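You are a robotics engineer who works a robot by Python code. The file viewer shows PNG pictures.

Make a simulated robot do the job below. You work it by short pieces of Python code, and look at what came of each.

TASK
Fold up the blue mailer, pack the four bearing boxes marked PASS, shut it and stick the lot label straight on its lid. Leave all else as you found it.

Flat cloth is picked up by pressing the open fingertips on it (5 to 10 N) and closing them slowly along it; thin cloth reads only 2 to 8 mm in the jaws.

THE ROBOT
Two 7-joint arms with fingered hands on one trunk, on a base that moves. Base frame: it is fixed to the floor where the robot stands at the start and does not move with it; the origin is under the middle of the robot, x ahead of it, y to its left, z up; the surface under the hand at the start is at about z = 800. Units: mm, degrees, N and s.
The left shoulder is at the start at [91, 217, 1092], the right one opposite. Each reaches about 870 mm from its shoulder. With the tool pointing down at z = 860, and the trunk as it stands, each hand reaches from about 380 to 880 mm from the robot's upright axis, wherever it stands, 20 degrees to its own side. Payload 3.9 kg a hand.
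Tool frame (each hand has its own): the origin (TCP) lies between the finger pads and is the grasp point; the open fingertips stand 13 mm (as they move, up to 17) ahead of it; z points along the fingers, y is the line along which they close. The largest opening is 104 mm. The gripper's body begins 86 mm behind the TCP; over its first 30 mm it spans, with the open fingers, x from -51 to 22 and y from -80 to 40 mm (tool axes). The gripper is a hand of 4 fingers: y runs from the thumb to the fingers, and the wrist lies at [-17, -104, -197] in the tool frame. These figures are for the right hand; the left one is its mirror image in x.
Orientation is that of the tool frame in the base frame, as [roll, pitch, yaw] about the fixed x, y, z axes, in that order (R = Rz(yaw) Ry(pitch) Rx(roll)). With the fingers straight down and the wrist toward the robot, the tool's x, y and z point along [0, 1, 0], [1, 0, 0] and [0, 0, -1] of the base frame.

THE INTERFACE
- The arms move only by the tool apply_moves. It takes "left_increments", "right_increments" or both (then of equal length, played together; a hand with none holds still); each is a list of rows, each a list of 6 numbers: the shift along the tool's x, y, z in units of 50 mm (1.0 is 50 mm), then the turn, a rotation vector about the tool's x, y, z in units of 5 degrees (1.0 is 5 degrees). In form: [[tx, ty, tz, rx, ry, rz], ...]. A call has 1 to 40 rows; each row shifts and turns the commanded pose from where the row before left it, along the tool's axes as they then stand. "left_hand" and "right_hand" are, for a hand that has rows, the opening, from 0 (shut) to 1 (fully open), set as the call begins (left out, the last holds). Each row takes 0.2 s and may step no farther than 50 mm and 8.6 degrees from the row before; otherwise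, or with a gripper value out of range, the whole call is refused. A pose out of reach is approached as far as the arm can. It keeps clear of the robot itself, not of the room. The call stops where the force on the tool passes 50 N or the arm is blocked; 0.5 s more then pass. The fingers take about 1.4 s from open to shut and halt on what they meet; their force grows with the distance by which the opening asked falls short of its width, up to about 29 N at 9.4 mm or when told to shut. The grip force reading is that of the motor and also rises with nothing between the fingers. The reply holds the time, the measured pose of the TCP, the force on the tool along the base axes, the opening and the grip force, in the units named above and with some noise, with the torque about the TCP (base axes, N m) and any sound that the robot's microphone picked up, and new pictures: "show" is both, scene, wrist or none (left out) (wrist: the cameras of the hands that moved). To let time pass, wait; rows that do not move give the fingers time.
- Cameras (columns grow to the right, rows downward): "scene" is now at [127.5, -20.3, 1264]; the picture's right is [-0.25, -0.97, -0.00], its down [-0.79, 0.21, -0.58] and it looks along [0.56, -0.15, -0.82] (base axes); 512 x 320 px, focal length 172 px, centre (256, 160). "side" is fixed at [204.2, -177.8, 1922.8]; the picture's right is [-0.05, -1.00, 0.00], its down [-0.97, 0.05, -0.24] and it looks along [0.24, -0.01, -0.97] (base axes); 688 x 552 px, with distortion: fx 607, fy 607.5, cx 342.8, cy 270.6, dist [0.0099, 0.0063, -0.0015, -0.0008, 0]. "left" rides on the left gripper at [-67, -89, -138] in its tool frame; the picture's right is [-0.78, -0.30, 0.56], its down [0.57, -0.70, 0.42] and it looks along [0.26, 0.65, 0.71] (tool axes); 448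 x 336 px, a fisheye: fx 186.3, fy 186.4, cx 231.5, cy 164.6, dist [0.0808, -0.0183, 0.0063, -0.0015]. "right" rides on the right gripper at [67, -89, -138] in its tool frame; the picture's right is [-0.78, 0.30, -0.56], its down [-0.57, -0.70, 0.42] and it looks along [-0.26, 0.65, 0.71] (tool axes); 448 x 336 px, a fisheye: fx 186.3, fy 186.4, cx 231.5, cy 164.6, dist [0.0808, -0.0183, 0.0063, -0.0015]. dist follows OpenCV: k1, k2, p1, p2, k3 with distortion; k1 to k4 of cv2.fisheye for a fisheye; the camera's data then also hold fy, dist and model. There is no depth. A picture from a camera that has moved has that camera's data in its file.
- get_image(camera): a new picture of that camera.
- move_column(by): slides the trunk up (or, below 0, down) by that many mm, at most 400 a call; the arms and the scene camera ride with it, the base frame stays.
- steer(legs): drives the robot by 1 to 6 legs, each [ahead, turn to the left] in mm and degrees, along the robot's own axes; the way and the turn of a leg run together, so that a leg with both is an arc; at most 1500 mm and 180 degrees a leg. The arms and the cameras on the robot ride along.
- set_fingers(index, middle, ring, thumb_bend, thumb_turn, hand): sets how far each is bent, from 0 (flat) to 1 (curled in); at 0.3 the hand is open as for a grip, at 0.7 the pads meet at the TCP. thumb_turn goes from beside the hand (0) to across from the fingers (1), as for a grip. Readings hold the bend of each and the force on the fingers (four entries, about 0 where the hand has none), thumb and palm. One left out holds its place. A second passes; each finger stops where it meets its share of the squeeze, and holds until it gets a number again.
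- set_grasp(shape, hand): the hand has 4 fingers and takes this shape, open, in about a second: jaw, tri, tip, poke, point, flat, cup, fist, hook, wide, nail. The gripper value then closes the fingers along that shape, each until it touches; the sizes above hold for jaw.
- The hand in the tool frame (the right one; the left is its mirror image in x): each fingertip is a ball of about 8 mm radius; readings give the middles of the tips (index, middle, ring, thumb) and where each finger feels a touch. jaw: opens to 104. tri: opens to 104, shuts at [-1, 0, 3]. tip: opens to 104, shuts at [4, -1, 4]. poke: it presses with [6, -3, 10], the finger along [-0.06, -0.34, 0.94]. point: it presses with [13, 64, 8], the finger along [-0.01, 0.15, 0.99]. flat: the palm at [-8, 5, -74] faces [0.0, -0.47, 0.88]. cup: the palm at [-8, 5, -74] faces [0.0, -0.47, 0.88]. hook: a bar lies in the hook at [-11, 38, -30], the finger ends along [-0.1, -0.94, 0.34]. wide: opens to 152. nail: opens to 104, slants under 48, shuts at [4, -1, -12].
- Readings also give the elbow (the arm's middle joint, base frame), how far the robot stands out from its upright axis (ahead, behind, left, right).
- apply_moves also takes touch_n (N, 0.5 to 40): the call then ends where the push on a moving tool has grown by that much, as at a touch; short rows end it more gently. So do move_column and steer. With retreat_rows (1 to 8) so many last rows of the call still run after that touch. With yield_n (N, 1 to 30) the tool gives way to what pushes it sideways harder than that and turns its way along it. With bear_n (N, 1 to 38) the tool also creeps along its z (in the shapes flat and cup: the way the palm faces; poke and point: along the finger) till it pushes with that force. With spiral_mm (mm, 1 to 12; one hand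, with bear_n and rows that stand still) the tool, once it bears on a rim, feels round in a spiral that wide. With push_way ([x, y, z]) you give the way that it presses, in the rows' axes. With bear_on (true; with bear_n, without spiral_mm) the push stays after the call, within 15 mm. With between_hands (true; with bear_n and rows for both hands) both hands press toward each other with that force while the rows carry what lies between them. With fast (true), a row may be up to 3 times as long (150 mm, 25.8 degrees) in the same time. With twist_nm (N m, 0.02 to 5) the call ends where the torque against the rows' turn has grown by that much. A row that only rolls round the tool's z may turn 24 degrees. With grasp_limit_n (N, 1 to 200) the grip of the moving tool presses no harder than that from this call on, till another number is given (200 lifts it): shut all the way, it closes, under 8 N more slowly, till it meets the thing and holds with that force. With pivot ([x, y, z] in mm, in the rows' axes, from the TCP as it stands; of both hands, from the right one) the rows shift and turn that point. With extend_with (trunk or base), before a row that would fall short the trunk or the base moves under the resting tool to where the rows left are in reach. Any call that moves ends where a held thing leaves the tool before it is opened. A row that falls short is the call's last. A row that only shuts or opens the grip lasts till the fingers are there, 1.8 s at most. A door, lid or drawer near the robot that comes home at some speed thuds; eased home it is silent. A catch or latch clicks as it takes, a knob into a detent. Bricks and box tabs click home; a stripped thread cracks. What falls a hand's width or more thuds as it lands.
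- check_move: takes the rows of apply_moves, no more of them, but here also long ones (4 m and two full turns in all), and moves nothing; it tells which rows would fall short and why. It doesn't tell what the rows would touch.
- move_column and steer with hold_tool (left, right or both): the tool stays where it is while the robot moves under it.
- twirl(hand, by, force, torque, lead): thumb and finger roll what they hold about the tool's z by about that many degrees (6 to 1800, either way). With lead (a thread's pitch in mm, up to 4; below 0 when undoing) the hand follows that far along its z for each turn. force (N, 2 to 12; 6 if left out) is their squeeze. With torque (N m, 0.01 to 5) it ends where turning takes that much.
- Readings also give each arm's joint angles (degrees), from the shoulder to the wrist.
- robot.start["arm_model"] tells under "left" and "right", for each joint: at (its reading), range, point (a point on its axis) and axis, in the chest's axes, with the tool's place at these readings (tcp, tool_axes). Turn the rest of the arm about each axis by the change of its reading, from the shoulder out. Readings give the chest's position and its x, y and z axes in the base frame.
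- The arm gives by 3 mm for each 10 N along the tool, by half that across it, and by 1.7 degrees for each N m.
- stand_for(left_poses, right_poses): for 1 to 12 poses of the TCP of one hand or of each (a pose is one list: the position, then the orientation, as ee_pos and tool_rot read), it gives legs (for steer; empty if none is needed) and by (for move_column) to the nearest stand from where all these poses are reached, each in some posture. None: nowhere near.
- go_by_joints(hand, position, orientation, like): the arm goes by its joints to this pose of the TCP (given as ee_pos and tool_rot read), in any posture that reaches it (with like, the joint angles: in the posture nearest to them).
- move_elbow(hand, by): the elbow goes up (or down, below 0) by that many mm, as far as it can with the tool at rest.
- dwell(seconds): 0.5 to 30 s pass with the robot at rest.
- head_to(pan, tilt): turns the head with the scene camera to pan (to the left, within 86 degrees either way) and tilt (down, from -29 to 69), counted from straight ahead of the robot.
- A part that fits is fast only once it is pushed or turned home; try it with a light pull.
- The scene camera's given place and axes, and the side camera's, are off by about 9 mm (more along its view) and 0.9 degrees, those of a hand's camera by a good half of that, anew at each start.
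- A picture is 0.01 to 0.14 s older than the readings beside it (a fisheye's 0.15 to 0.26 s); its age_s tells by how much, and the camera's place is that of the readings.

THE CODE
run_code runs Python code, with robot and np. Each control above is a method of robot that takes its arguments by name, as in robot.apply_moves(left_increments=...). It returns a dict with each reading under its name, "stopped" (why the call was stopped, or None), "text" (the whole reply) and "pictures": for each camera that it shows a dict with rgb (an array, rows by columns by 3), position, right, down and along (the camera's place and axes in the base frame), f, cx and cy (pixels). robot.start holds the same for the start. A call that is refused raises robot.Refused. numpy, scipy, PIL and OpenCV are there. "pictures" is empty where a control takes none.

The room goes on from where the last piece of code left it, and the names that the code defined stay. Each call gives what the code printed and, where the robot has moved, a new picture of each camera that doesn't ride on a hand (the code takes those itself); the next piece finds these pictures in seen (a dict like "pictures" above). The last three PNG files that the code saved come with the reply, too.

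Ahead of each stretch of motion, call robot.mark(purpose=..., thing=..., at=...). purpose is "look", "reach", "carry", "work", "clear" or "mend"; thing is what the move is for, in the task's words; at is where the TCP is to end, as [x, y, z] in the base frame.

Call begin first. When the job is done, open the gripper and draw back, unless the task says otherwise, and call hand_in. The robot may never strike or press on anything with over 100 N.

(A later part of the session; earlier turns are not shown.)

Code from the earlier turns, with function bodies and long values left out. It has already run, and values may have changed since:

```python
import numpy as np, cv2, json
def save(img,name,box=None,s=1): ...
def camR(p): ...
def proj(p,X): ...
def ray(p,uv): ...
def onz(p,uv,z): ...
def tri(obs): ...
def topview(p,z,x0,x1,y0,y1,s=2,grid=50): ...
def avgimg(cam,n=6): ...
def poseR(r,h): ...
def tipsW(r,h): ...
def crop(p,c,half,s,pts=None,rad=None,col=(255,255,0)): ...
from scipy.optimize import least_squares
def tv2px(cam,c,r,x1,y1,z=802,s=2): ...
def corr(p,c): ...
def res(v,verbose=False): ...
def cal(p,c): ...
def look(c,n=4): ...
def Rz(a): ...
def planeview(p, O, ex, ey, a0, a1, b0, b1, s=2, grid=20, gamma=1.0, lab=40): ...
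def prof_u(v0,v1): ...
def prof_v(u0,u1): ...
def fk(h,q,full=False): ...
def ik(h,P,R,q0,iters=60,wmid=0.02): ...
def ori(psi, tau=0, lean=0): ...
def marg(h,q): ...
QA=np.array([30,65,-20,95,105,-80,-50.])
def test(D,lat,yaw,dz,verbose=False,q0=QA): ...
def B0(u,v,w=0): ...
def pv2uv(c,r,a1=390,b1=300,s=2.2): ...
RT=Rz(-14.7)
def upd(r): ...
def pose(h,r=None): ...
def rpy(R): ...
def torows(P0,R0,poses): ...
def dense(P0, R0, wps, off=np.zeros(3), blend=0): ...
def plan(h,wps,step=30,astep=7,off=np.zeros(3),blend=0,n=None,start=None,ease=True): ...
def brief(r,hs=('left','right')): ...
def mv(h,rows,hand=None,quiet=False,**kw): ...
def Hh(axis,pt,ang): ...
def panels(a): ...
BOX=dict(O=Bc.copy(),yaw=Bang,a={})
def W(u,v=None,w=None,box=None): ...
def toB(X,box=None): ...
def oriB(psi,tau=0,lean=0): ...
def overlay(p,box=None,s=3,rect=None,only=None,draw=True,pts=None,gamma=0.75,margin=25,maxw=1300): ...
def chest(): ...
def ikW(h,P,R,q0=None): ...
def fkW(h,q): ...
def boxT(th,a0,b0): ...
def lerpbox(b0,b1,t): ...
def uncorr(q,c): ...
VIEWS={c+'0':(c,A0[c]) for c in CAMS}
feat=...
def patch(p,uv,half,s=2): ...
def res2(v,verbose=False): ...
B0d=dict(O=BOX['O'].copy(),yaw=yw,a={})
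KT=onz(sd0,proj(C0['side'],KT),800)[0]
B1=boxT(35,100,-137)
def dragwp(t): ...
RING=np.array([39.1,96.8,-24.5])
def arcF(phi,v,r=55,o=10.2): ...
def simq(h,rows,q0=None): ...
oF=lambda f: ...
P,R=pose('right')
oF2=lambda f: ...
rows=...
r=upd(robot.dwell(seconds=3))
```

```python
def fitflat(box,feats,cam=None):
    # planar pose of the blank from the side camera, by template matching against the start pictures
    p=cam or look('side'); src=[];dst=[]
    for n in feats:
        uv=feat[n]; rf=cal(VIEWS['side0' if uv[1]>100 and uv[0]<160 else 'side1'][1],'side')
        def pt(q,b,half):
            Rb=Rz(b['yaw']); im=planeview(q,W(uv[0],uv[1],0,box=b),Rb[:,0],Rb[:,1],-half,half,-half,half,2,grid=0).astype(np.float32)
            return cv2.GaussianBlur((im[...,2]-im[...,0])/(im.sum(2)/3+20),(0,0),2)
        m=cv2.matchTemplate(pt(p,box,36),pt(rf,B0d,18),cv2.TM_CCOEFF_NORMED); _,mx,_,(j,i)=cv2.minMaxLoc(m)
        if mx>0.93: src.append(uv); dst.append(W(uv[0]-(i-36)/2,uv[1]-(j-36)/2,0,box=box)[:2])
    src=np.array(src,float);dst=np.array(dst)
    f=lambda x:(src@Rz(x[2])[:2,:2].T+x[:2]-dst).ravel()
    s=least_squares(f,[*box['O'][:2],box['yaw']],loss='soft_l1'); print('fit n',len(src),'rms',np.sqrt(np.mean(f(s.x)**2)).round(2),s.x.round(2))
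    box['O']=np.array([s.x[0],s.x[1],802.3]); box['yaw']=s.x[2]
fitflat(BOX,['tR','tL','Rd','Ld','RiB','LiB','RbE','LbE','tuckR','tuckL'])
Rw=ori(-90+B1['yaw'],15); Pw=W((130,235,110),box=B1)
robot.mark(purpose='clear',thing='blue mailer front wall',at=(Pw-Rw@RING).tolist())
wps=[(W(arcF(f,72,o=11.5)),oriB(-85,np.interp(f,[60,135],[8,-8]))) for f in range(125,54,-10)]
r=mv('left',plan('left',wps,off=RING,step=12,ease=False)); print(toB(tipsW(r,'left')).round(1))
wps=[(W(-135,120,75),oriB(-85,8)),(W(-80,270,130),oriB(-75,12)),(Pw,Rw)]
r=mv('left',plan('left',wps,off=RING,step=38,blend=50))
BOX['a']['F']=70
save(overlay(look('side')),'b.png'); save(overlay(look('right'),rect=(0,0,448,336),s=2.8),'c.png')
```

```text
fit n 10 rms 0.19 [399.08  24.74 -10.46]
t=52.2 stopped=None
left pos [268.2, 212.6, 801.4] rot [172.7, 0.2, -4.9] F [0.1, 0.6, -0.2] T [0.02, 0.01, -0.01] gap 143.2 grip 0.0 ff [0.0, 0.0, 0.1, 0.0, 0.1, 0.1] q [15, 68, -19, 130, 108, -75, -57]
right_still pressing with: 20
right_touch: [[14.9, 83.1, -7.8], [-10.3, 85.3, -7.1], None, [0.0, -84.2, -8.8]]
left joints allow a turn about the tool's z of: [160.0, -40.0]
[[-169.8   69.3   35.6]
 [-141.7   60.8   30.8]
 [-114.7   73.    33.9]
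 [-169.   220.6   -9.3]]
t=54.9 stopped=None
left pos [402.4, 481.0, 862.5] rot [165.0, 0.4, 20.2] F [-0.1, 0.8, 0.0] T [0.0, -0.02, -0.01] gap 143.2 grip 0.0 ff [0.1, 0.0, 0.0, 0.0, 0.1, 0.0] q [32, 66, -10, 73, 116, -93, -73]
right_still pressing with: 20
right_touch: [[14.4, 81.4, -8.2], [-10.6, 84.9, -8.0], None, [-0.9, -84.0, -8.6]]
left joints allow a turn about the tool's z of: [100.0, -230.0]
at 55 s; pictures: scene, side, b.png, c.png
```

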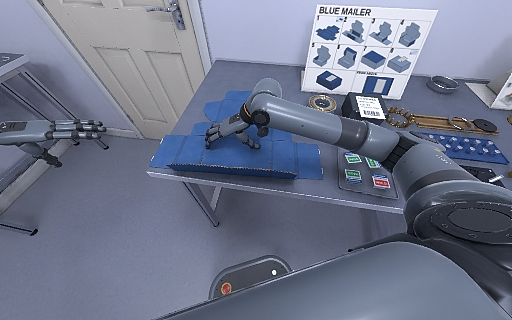

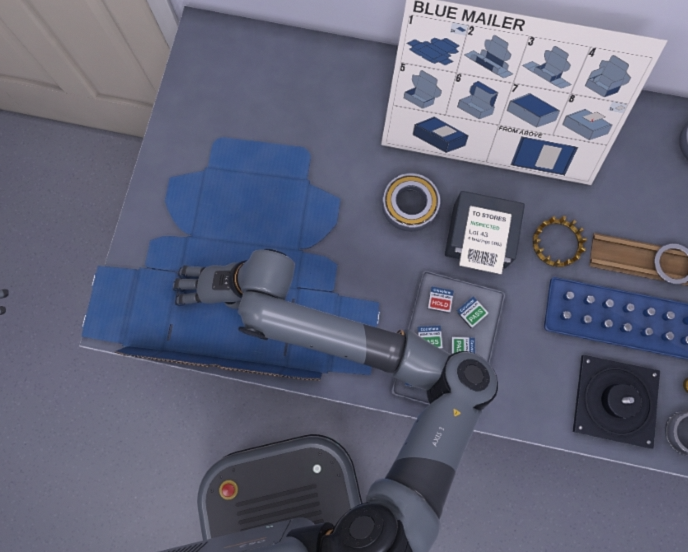

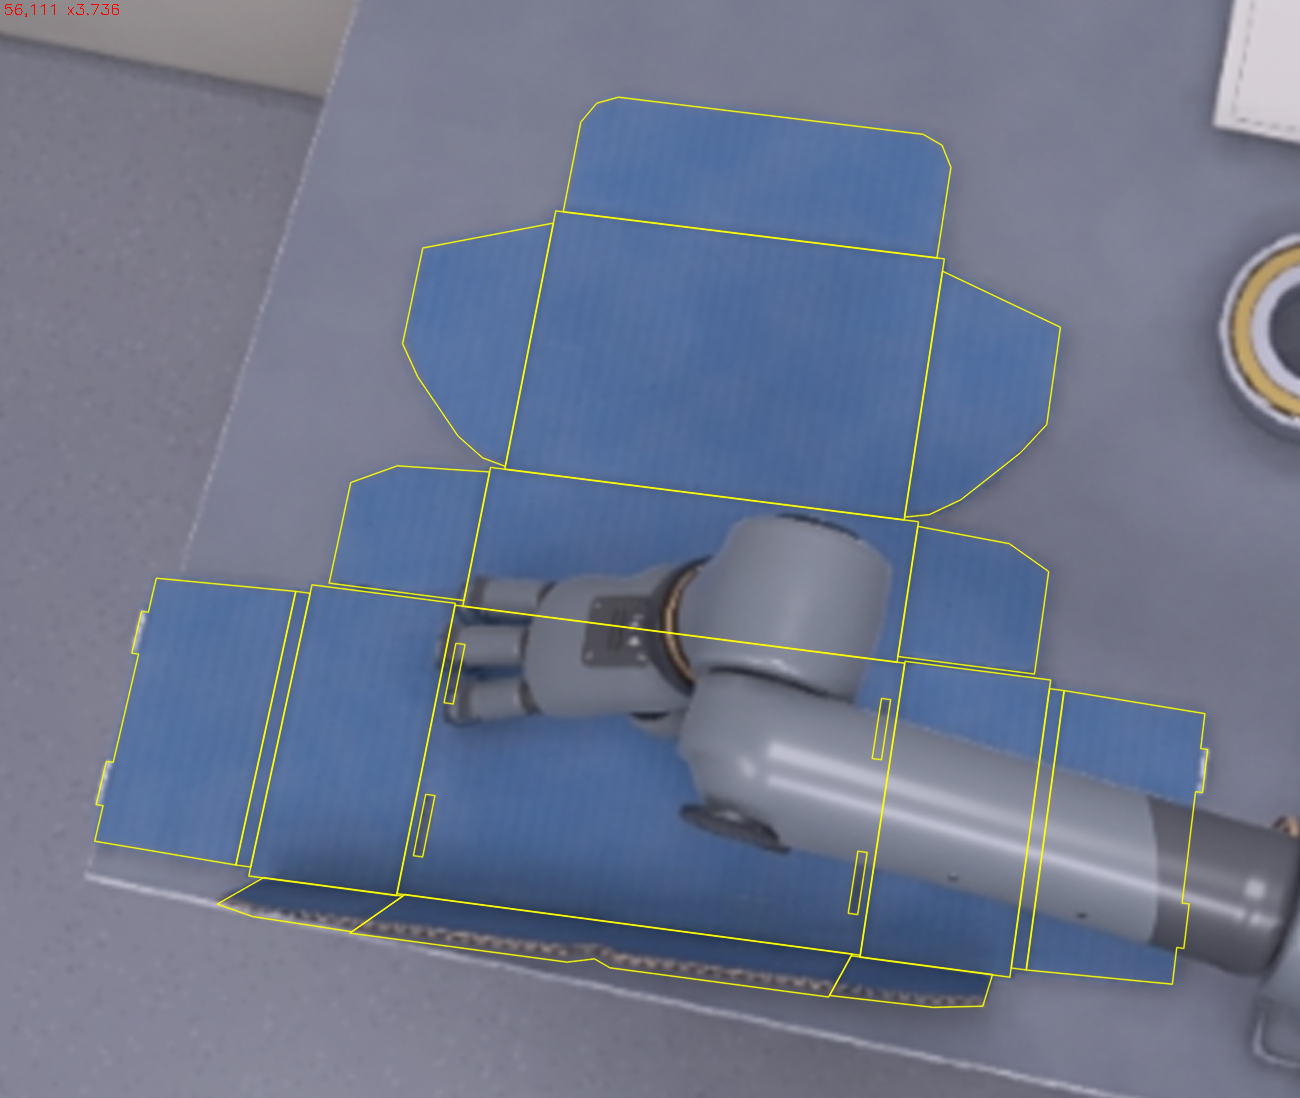

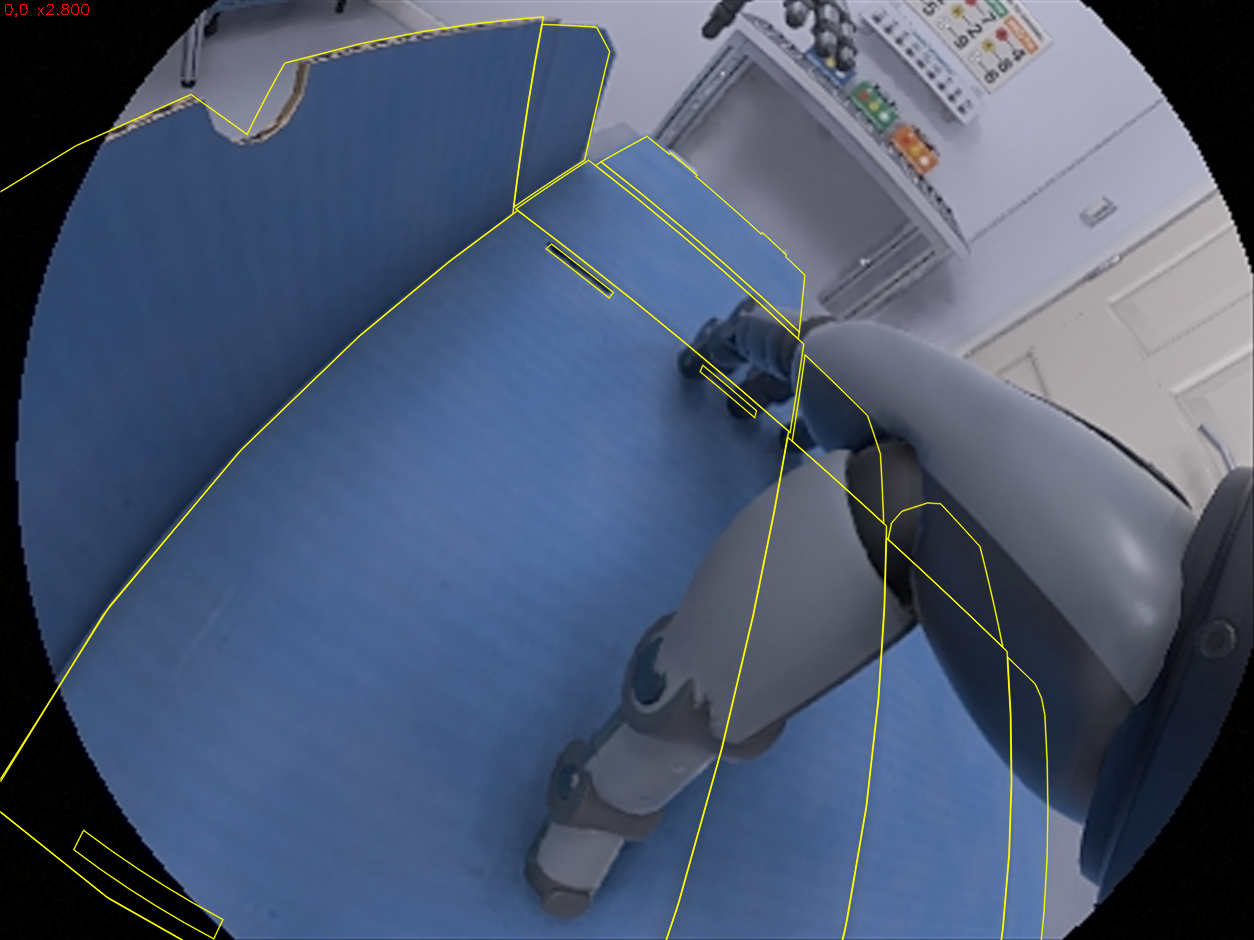

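```python
BOX['a']['F']=74
Rp=oriB(0,6); pinch=np.array([-74-53*np.cos(np.radians(74))-1,55,50.])
P,R=pose('right')
wps=[(P+[0,0,45],R),(W(-10,35,105),oriB(55,0)),(W(pinch)+[0,0,52]-Rz(BOX['yaw'])[:,0]*8,Rp)]
rows=plan('right',wps,step=32,astep=7,blend=35)
print(len(rows),robot.check_move(right_increments=rows)['text'][:300]); print(simq('right',rows))
Pq=W(pinch,box=B1); print(ikW('right',Pq,ori(B1['yaw'],6),QA))
Rk=ori(B1['yaw']+30,-4); print(ikW('right',W((-5,-30,9),box=B1)-Rk@np.array([-11,83,-13]),Rk,QA))
```

```text
16 every row is in reach
right fingertips at the last pose, as now bent (base frame): [[396.0, 95.0, 914.0], [393.0, 69.0, 914.0], [387.0, 44.0, 918.0], [231.0, 111.0, 900.0]]
([(26, 0), (24, 0), (20, 0), (16, 0), (13, 0), (10, 0), (8, 0), (6, 0), (4, 0), (3, 0), (3, 0), (2, 0), (3, 0), (4, 0), (5, 0), (6, 0)], array([118.,  39., -99., 138.,  73., -90., 144.]))
(array([ 68.93718678,  29.86678177, -79.53525796, 127.82574794,
        28.0384147 , -97.24389809,  97.01211843]), np.float64(0.014906618118047308), np.float64(0.0031564015239079826))
(array([ 44.68122814,  51.70255899, -59.92871293, 132.30003522,
        41.88024731, -72.06309095,  44.66016639]), np.float64(0.009552502740825577), np.float64(0.0015489243477982875))
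at 55 s; pictures: scene, side
```

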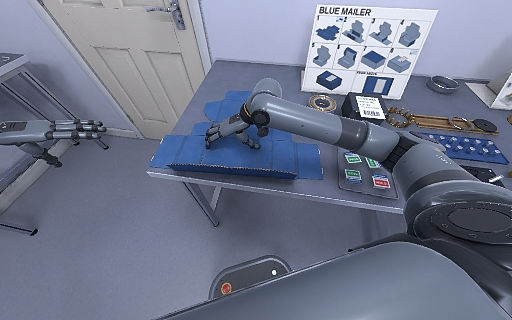

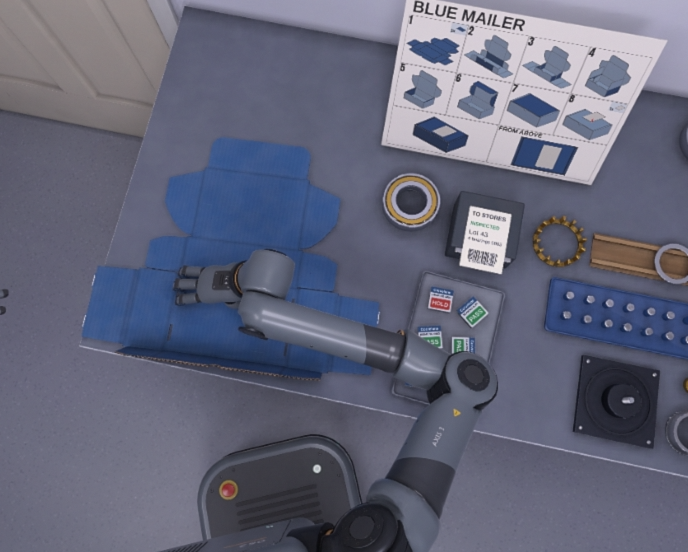

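```python
for psi,tau,lean,v in [(0,-10,0,70),(10,-10,0,70),(10,-5,0,80),(10,-10,10,80),(5,-12,10,80),(0,-15,15,80)]:
    Rp=oriB(psi,tau,lean); pinch=np.array([-89.,v,50.])
    wps=[(P+[0,0,45],R),(W(-10,v-10,100),oriB(55,tau,lean)),(W(pinch)+[0,0,48],Rp),(W(pinch),Rp),(W(pinch,box=B1),ori(psi+B1['yaw'],tau,lean))]
    rows=plan('right',wps,step=32,astep=7,blend=15)
    o,q=simq('right',rows); print(psi,tau,lean,v,[m for m,_ in o],max(e for _,e in o),q,ikW('right',W(pinch),Rp,q)[0].round())
```

```text
0 -10 0 70 [26, 25, 22, 20, 19, 18, 18, 17, 16, 15, 14, 13, 13, 13, 13, 13, 15, 16, 18, 20, 22, 23] 0 [ 97.  33. -90. 121.  64. -76. 103.] [102.  41. -94. 130.  73. -84. 133.]
10 -10 0 70 [26, 25, 22, 20, 19, 18, 18, 18, 16, 14, 13, 12, 12, 11, 12, 13, 15, 17, 19, 21, 22] 0 [ 93.  35. -88. 122.  62. -74.  92.] [ 98.  43. -92. 132.  67. -83. 123.]
10 -5 0 80 [26, 25, 22, 20, 18, 17, 17, 16, 14, 13, 12, 11, 11, 11, 12, 13, 15, 16, 18, 20, 21] 0 [ 91.  34. -88. 123.  54. -76.  96.] [ 98.  40. -94. 131.  63. -86. 126.]
10 -10 10 80 [26, 25, 23, 22, 21, 21, 21, 20, 18, 15, 13, 11, 9, 8, 9, 10, 12, 15, 17, 19, 21] 0 [ 83.  37. -81. 123.  57. -71.  93.] [ 82.  46. -84. 134.  54. -85. 124.]
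5 -12 10 80 [26, 25, 23, 23, 22, 22, 22, 22, 20, 17, 15, 13, 11, 10, 9, 10, 11, 13, 16, 18, 20, 21] 0 [ 85.  37. -82. 123.  59. -72.  98.] [ 85.  45. -84. 134.  59. -86. 129.]
0 -15 15 80 [26, 25, 24, 24, 24, 24, 24, 25, 23, 20, 17, 15, 12, 11, 9, 8, 8, 10, 12, 15, 18, 20, 21] 0 [ 81.  38. -79. 123.  60. -73. 103.] [ 77.  46. -79. 135.  55. -87. 133.]
at 55 s; pictures: none, as the robot has not moved
```

```python
Rp=oriB(2,-8); pinch=np.array([-86.,72,49.])
robot.mark(purpose='reach',thing='blue mailer front wall',at=W(pinch).tolist())
wps=[(P+[0,0,48],R),(W(-10,60,105),oriB(55,-8)),(W(pinch)+[0,0,52],Rp)]
rows=plan('right',wps,step=30,astep=7,blend=35)
print(robot.check_move(right_increments=rows)['text'][:200])
r=mv('right',rows,hand=0.36); print(toB(tipsW(r,'right')).round(1),r['right_fingertips'])
```

```text
every row is in reach
right fingertips at the last pose, as now bent (base frame): [[413.0, 112.0, 893.0], [411.0, 86.0, 892.0], [407.0, 61.0, 896.0], [249.0, 122.0, 919.0]]
t=58.6 stopped=None
right pos [328.9, 108.4, 890.4] rot [-171.2, 0.7, 81.1] F [-0.7, 0.0, 0.3] T [0.03, -0.03, 0.02] gap 48.1 grip 0.3 ff [0.0, 0.0, 0.1, 0.0, 0.0, 0.0] q [75, 34, -68, 129, 60, -112, 120]
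right joints allow a turn about the tool's z of: [80.0, -280.0]
[[ -56.4   79.2   79.1]
 [ -44.8   59.8   78.3]
 [ -48.8   38.4   82.2]
 [-110.1   68.6   89.3]] [[9.0, 29.1, 4.5], [-10.7, 40.2, 3.8], [-32.0, 35.1, 0.9], [-0.2, -25.8, 2.8]]
at 59 s; pictures: scene, side
```

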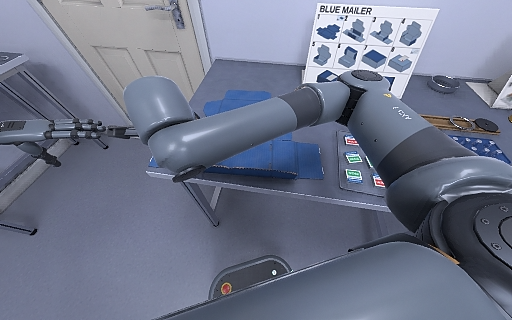

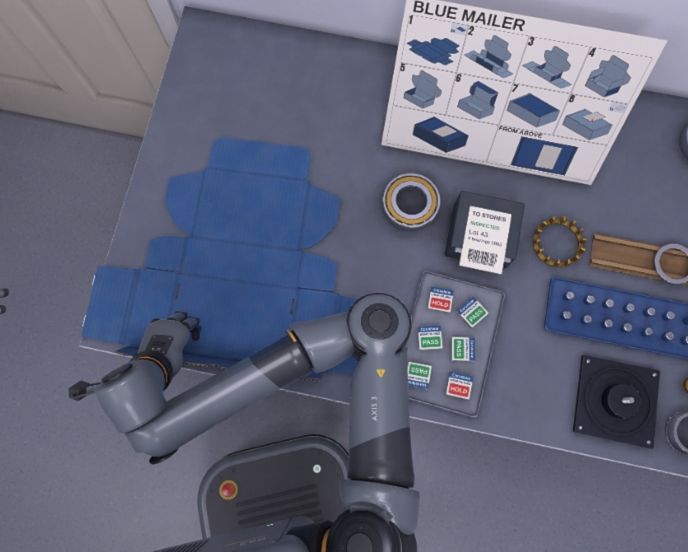

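```python
r=mv('right',plan('right',[(W(pinch),Rp)],step=15,ease=False),quiet=True); print(toB(tipsW(r,'right')).round(1),r['right_wrist_force'])
r=mv('right',[[0]*6],hand=0.0,grasp_limit_n=20); print(toB(tipsW(r,'right')).round(1),r['right_fingertips'])
fitflat(BOX,['tR','tL','Rd','Ld','RiB','LiB','RbE','LbE','tuckR','tuckL'])
BOX['a']['F']=88
save(overlay(look('side')),'b.png'); save(overlay(look('right'),rect=(0,0,448,336),s=2.8,pts=tipsW(r,'right')),'c.png')
```

```text
[[ -54.2   84.9   41.4]
 [ -52.2   64.7   42.3]
 [ -51.1   43.6   45. ]
 [-123.    73.1   52.9]] [-0.9, 0.1, 0.3]
t=62.2 stopped=None
right pos [328.6, 114.1, 853.4] rot [-172.2, 0.3, 81.6] F [1.9, -0.1, 3.0] T [-0.07, -0.19, 0.07] gap 1.8 grip 20.3 ff [5.3, 5.1, 2.5, 0.1, 10.1, 0.1] q [82, 37, -80, 129, 60, -101, 125]
left_mean force: [0.06, 0.04, 0.13]
right_mean force: [0.3, -0.1, 0.25]
right_touch: [[7.9, 2.5, 5.8], [-9.5, 1.2, 7.3], [-30.0, -0.9, 1.3], [0.7, -3.6, -2.5]]
right joints allow a turn about the tool's z of: [50.0, -280.0]
[[-79.   82.1  46.2]
 [-79.1  64.7  46.3]
 [-79.5  45.5  49.9]
 [-96.   74.6  50.3]] [[6.8, 7.4, 3.9], [-10.6, 6.7, 4.0], [-29.8, 5.1, 0.7], [-0.1, -10.3, 2.2]]
fit n 9 rms 0.22 [396.3   25.18 -10.54]
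at 62 s; pictures: scene, side, b.png, c.png
```

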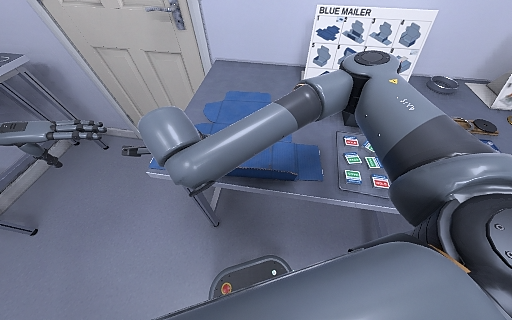

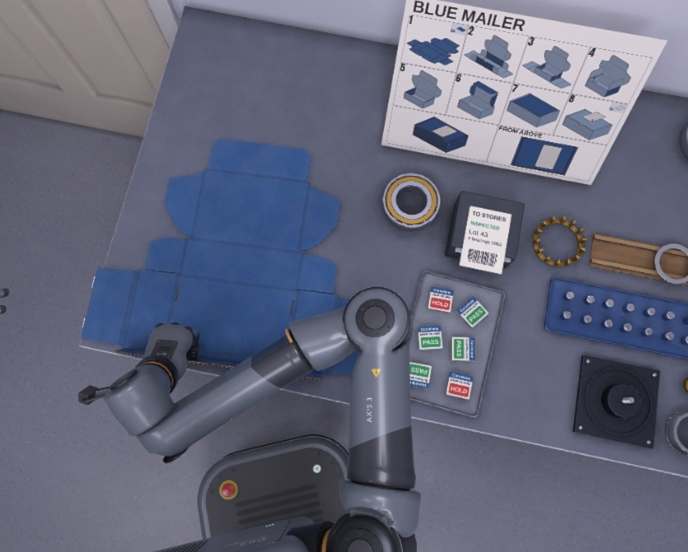

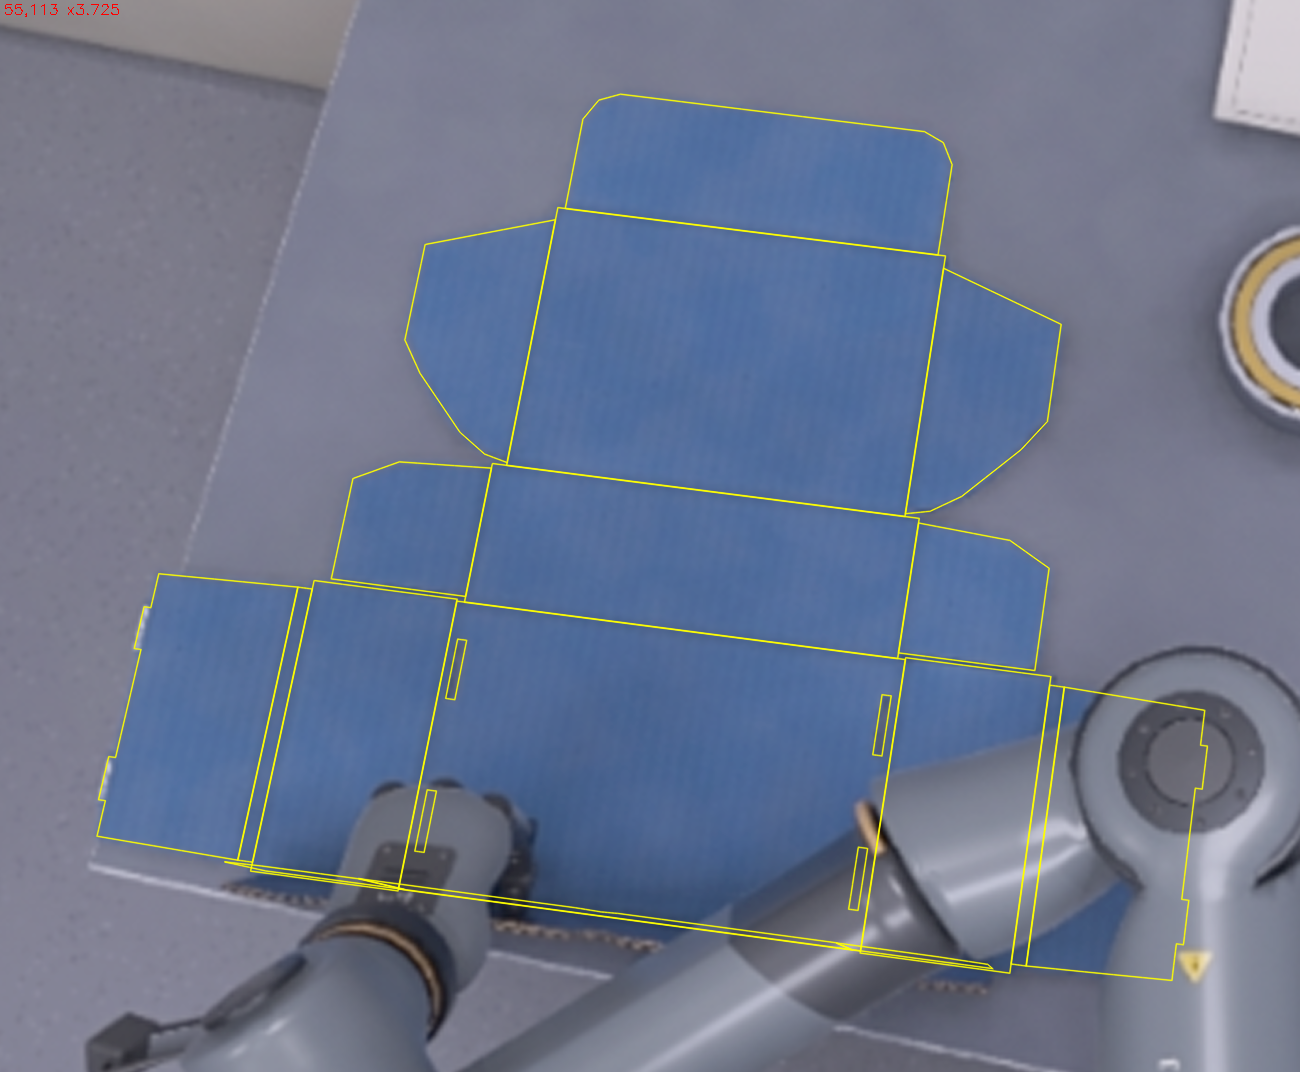

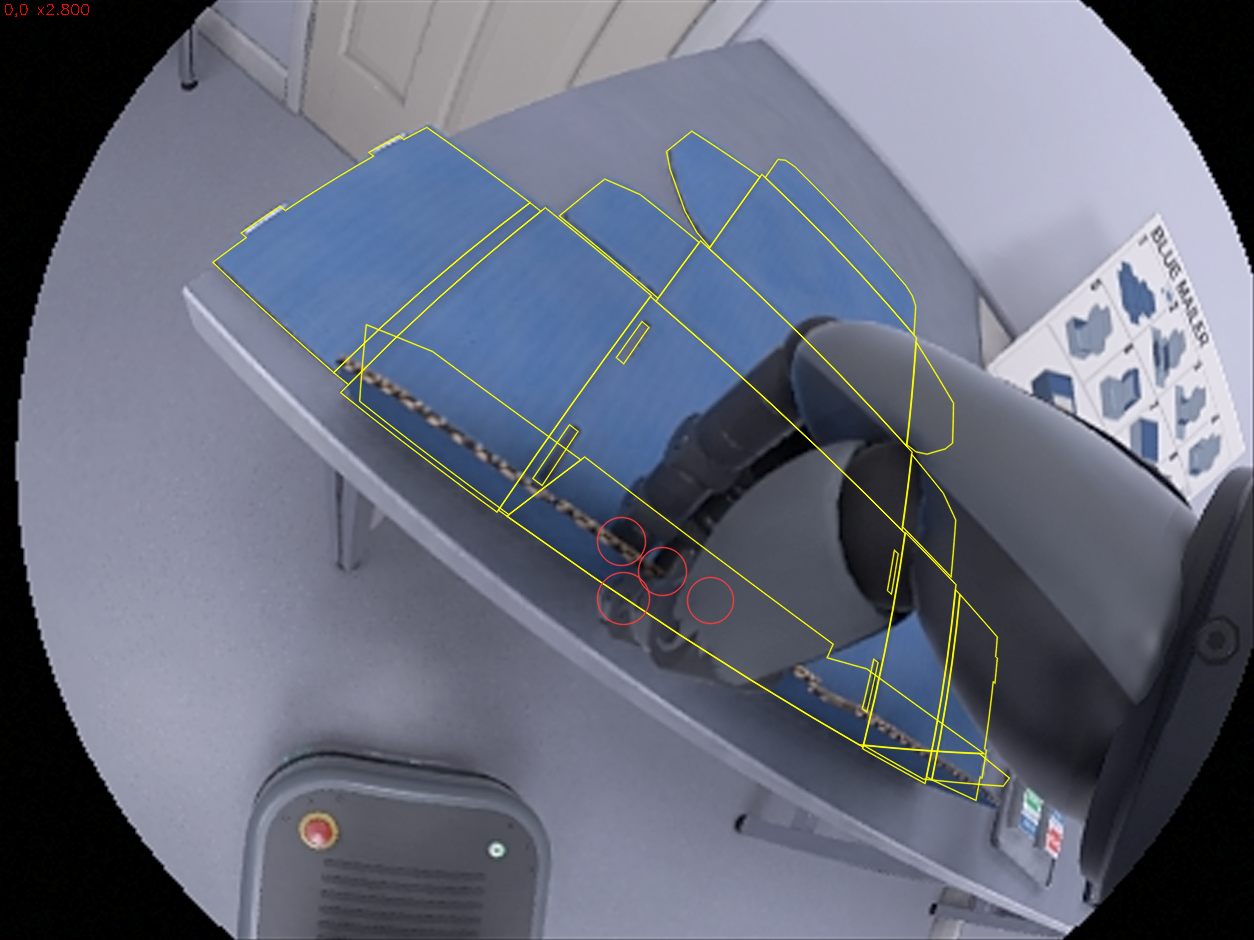

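```python
P0h,R0h=pose('right'); pH=toB(P0h)+[0,0,1.0]; RH=Rz(-BOX['yaw'])@R0h; Bs=dict(O=BOX['O'].copy(),yaw=BOX['yaw'])
def dragwp(t): 
    b=lerpbox(Bs,B1,t); return (W(pH,box=b),Rz(b['yaw'])@RH)
rows=plan('right',[dragwp(t) for t in np.linspace(0.1,1,10)],step=10,astep=3.2)
print(len(rows),robot.check_move(right_increments=rows)['text'][:100])
robot.mark(purpose='carry',thing='blue mailer',at=W(pH,box=B1).tolist())
r=mv('right',rows)
BOX['O']=B1['O'].copy(); BOX['yaw']=B1['yaw']; BOX['a']['F']=76
ps=look('side')
save(overlay(ps),'b.png'); save(overlay(look('right'),rect=(0,0,448,336),s=2.8,pts=tipsW(r,'right')),'c.png')
```

```text
12 every row is in reach
right fingertips at the last pose, as now bent (base frame): [[324.0, 197.0, 8
t=65.2 stopped=None
right pos [321.9, 188.6, 855.3] rot [-172.3, 0.5, 112.3] F [0.0, 0.1, 0.9] T [-0.07, -0.05, -0.22] gap 0.4 grip 20.0 ff [17.4, 1.3, 0.0, 0.0, 19.0, 0.1] q [86, 31, -82, 121, 55, -85, 98]
right_touch: [[9.0, 5.0, 4.8], [-8.2, -4.1, 2.8], None, [-0.7, -4.1, 2.0]]
right joints allow a turn about the tool's z of: [90.0, -240.0]
at 65 s; pictures: scene, side, b.png, c.png
```

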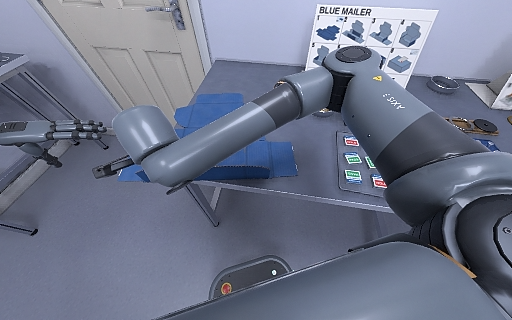

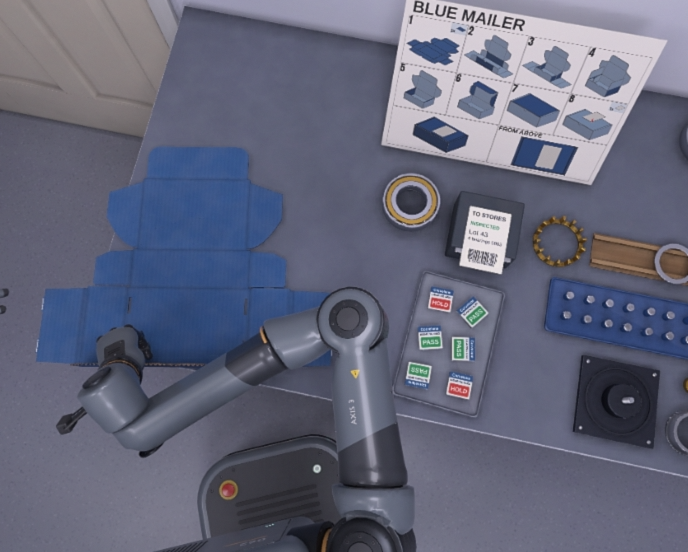

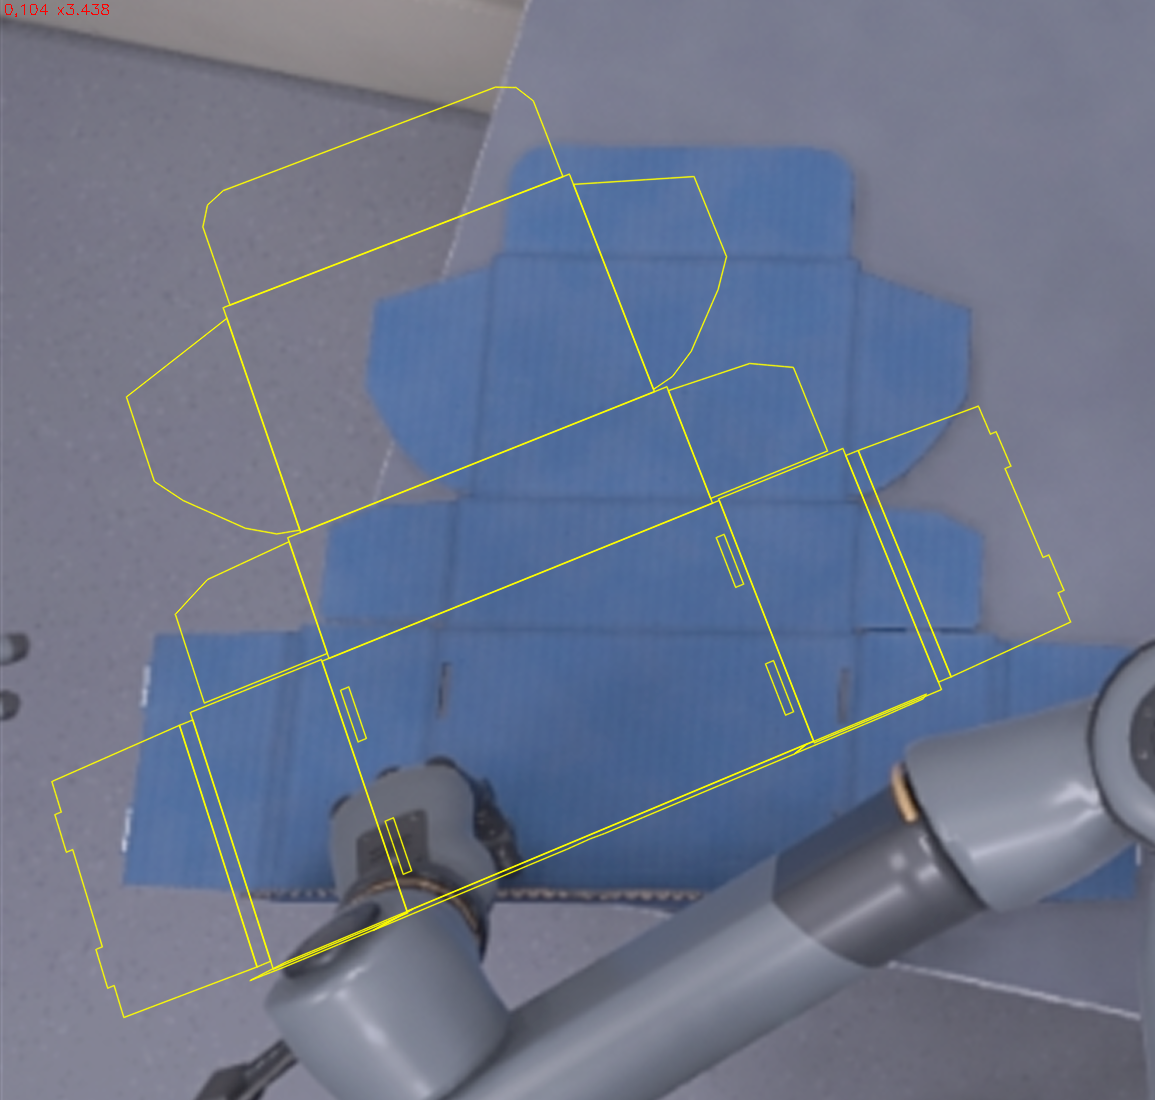

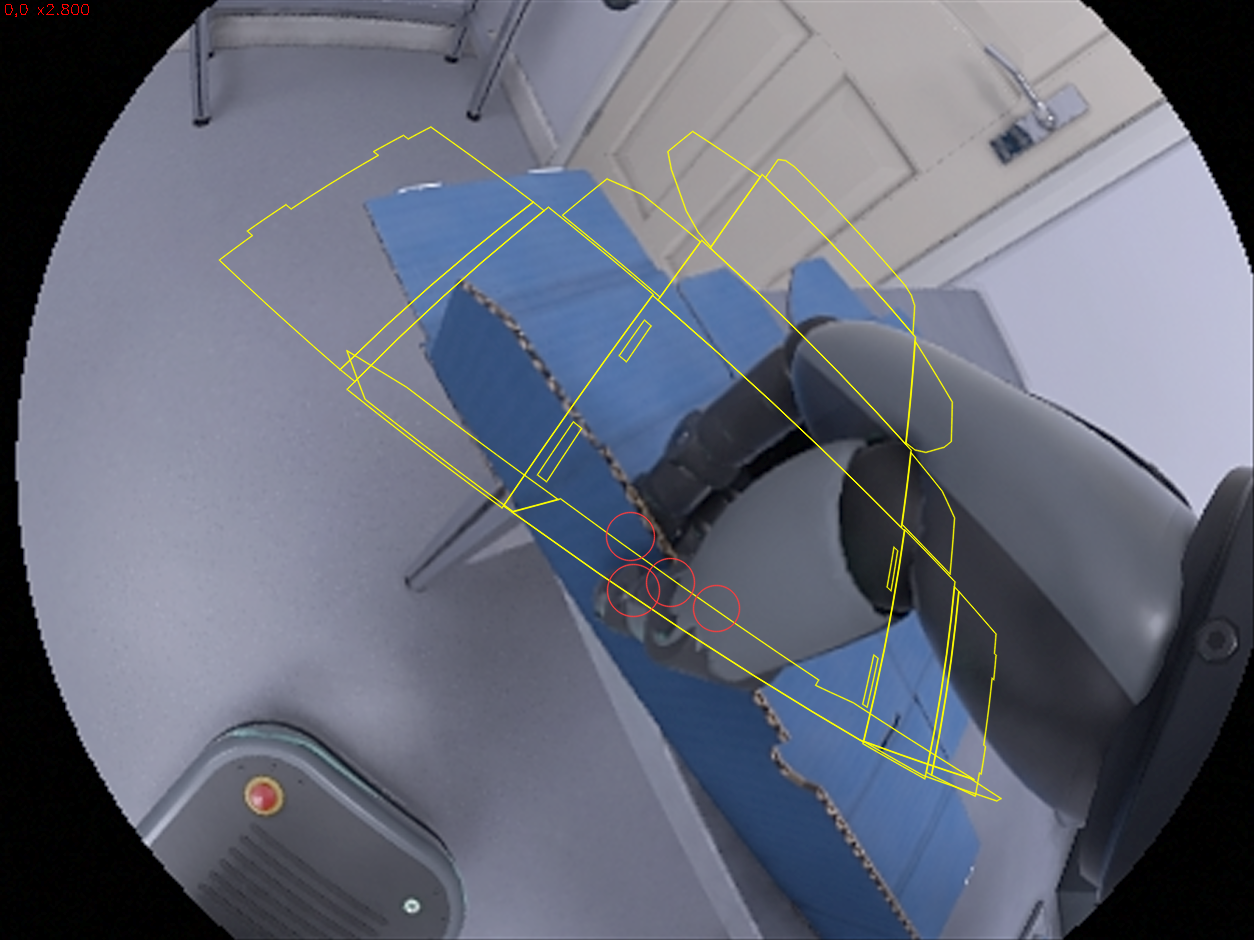

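```python
P,R=pose('right')
rows=plan('right',[(P+[-2,0,0.5],Rz(20)@R)],astep=2.5)
robot.mark(purpose='carry',thing='blue mailer',at=P.tolist())
r=mv('right',rows,hand=0.0,grasp_limit_n=200); print(r['right_fingertips'])
ps=look('side'); save(overlay(ps),'b.png')
```

```text
t=67.8 stopped=None
right pos [318.2, 188.5, 854.0] rot [-172.7, 0.2, 132.8] F [-0.7, -0.1, 1.4] T [-0.05, -0.08, -0.17] gap 0.0 grip 29.1 ff [20.3, 7.2, 0.2, 0.0, 28.3, 0.0] q [85, 36, -82, 123, 56, -73, 78]
right_touch: [[9.2, 5.0, 4.7], [-8.7, -1.9, 3.0], None, [-2.3, -1.5, 2.4]]
right joints allow a turn about the tool's z of: [110.0, -220.0]
[[7.3, 9.1, 4.3], [-10.5, 2.9, 2.8], [-29.2, -0.8, -2.3], [-0.3, -7.6, 2.4]]
at 68 s; pictures: scene, side, b.png
```

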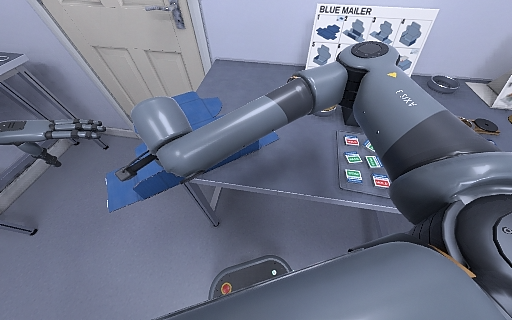

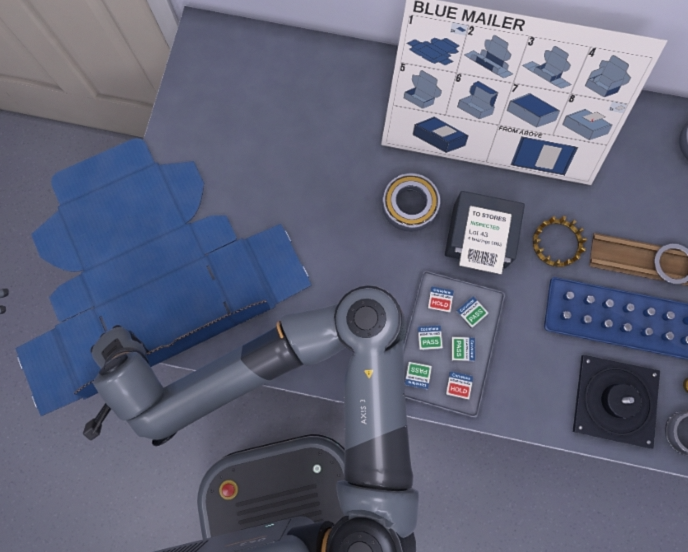

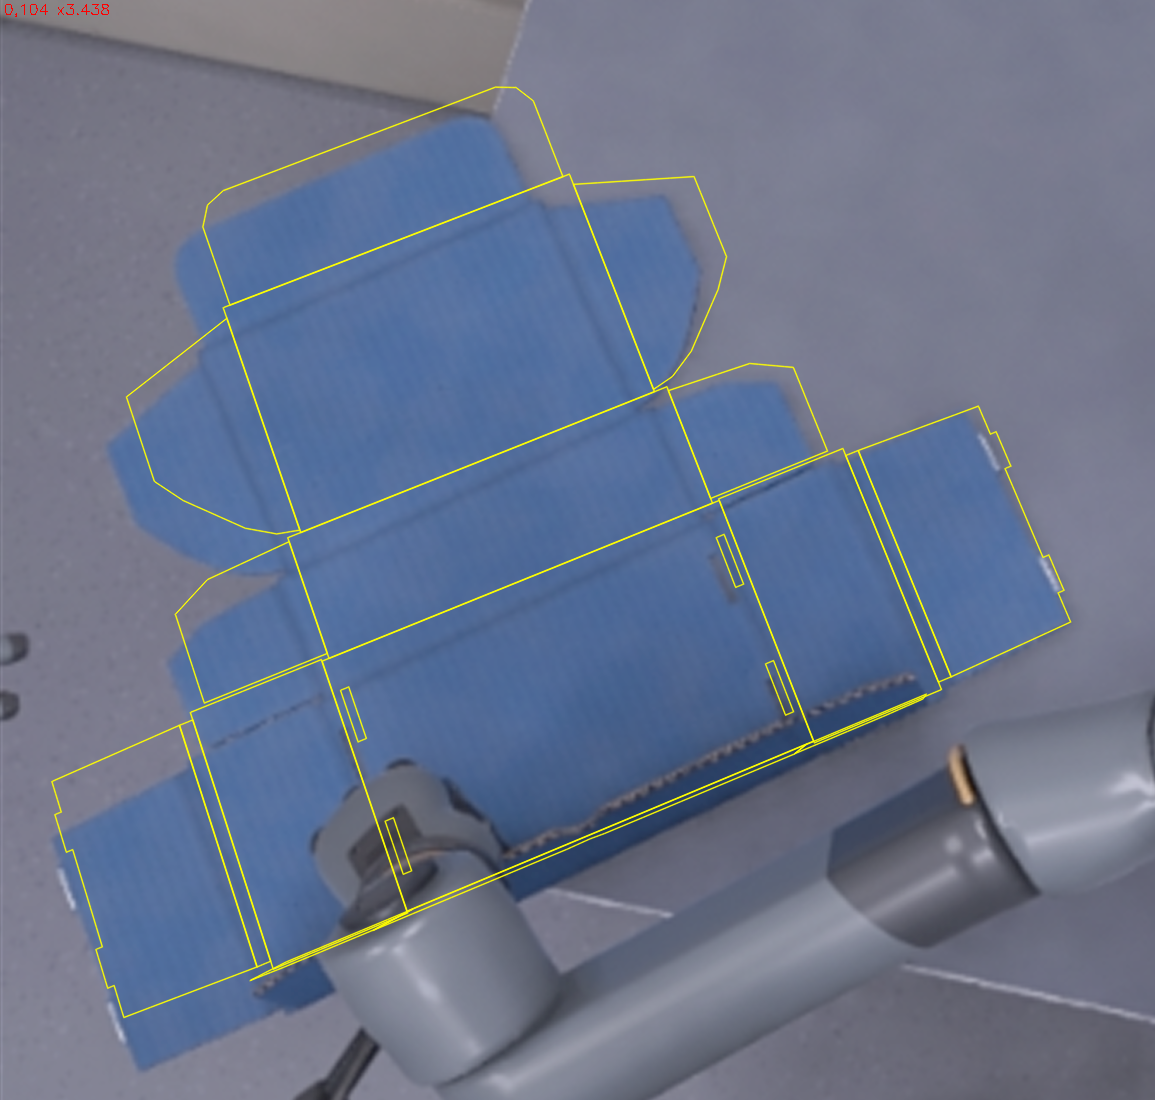

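```python
BOX['O']=W(-13,4,0); BOX['yaw']=22.5
fitflat(BOX,['tR','tL','Rd','Ld','RiB','RiF','LiB','LiF','RbE','LbE','tuckR','tuckL'],ps)
fitflat(BOX,['tR','tL','Rd','Ld','RiB','RiF','LiB','LiF','RbE','LbE','tuckR','tuckL'],ps)
def toT(X): return ((np.asarray(X)-KT)@RT)[...,:2]
for n,uv in dict(centre=(0,0),com=(70,0),FL=(-74,116),BL=(74,116),FR=(-74,-116),wall124=(124,112),wall148=(148,112),tabF=(-39,109),lidR=(293,-104)).items(): print(n,toT(W(*uv,0)).round())
```

```text
fit n 12 rms 0.36 [411.45 148.1   23.53]
fit n 12 rms 0.34 [411.51 148.1   23.58]
centre [  86. -141.]
com [141. -98.]
FL [-44. -96.]
BL [72. -5.]
FR [  99. -278.]
wall124 [114.  23.]
wall148 [132.  38.]
tabF [-13. -80.]
lidR [380. -42.]
at 68 s; pictures: none, as the robot has not moved
```

```python
MIDW=np.array([-11.3,82.5,-11.9])
Rk=oriB(30,-4); Pk=W(-2,-32,9)-Rk@MIDW
P,R=pose('right'); print(toB(P),toB(Pk))
robot.mark(purpose='reach',thing='blue mailer base',at=Pk.tolist())
Pm=W(-78,10,50)
rows=[[0]*6]*4+plan('right',[(Pm,oriB(25,-5)),(Pk+[0,0,14],Rk)],step=22,blend=25)
print(robot.check_move(right_increments=rows)['text'][:100])
r=mv('right',rows,hand=1.0); print(toB(tipsW(r,'right')).round(1),r['right_fingertips'])
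BOX['a']['F']=74
ps=look('side'); fitflat(BOX,['tR','tL','Rd','Ld','RiB','RiF','LiB','LiF','RbE','LbE','tuckR','tuckL'],ps)
save(overlay(ps),'b.png'); save(overlay(look('right'),rect=(0,0,448,336),s=2.8,pts=tipsW(r,'right')),'c.png')
```

```text
[-69.35812476  74.34992391  51.7       ] [-79.64194373 -63.77848103   2.88389689]
every row is in reach
right fingertips at the last pose, as now bent (base frame): [[364.0, 69.0, 81
t=73.2 stopped=None
right pos [363.9, 57.7, 818.1] rot [-175.4, -0.3, 143.4] F [-0.1, -0.5, 0.0] T [-0.02, 0.0, 0.01] gap 151.0 grip 0.0 ff [0.0, 0.1, 0.0, 0.0, 0.0, 0.0] q [73, 64, -85, 136, 50, -54, 56]
right joints allow a turn about the tool's z of: [110.0, -220.0]
[[ -14.6   -9.5   22.8]
 [  -1.   -31.6   22.1]
 [  13.3  -53.7   25.7]
 [-152.1 -105.    36.3]] [[14.7, 82.7, -13.6], [-11.2, 83.6, -13.1], [-37.5, 84.7, -16.9], [0.3, -84.6, -13.8]]
fit n 12 rms 0.23 [414.4  148.68  23.37]
at 73 s; pictures: scene, side, b.png, c.png
```

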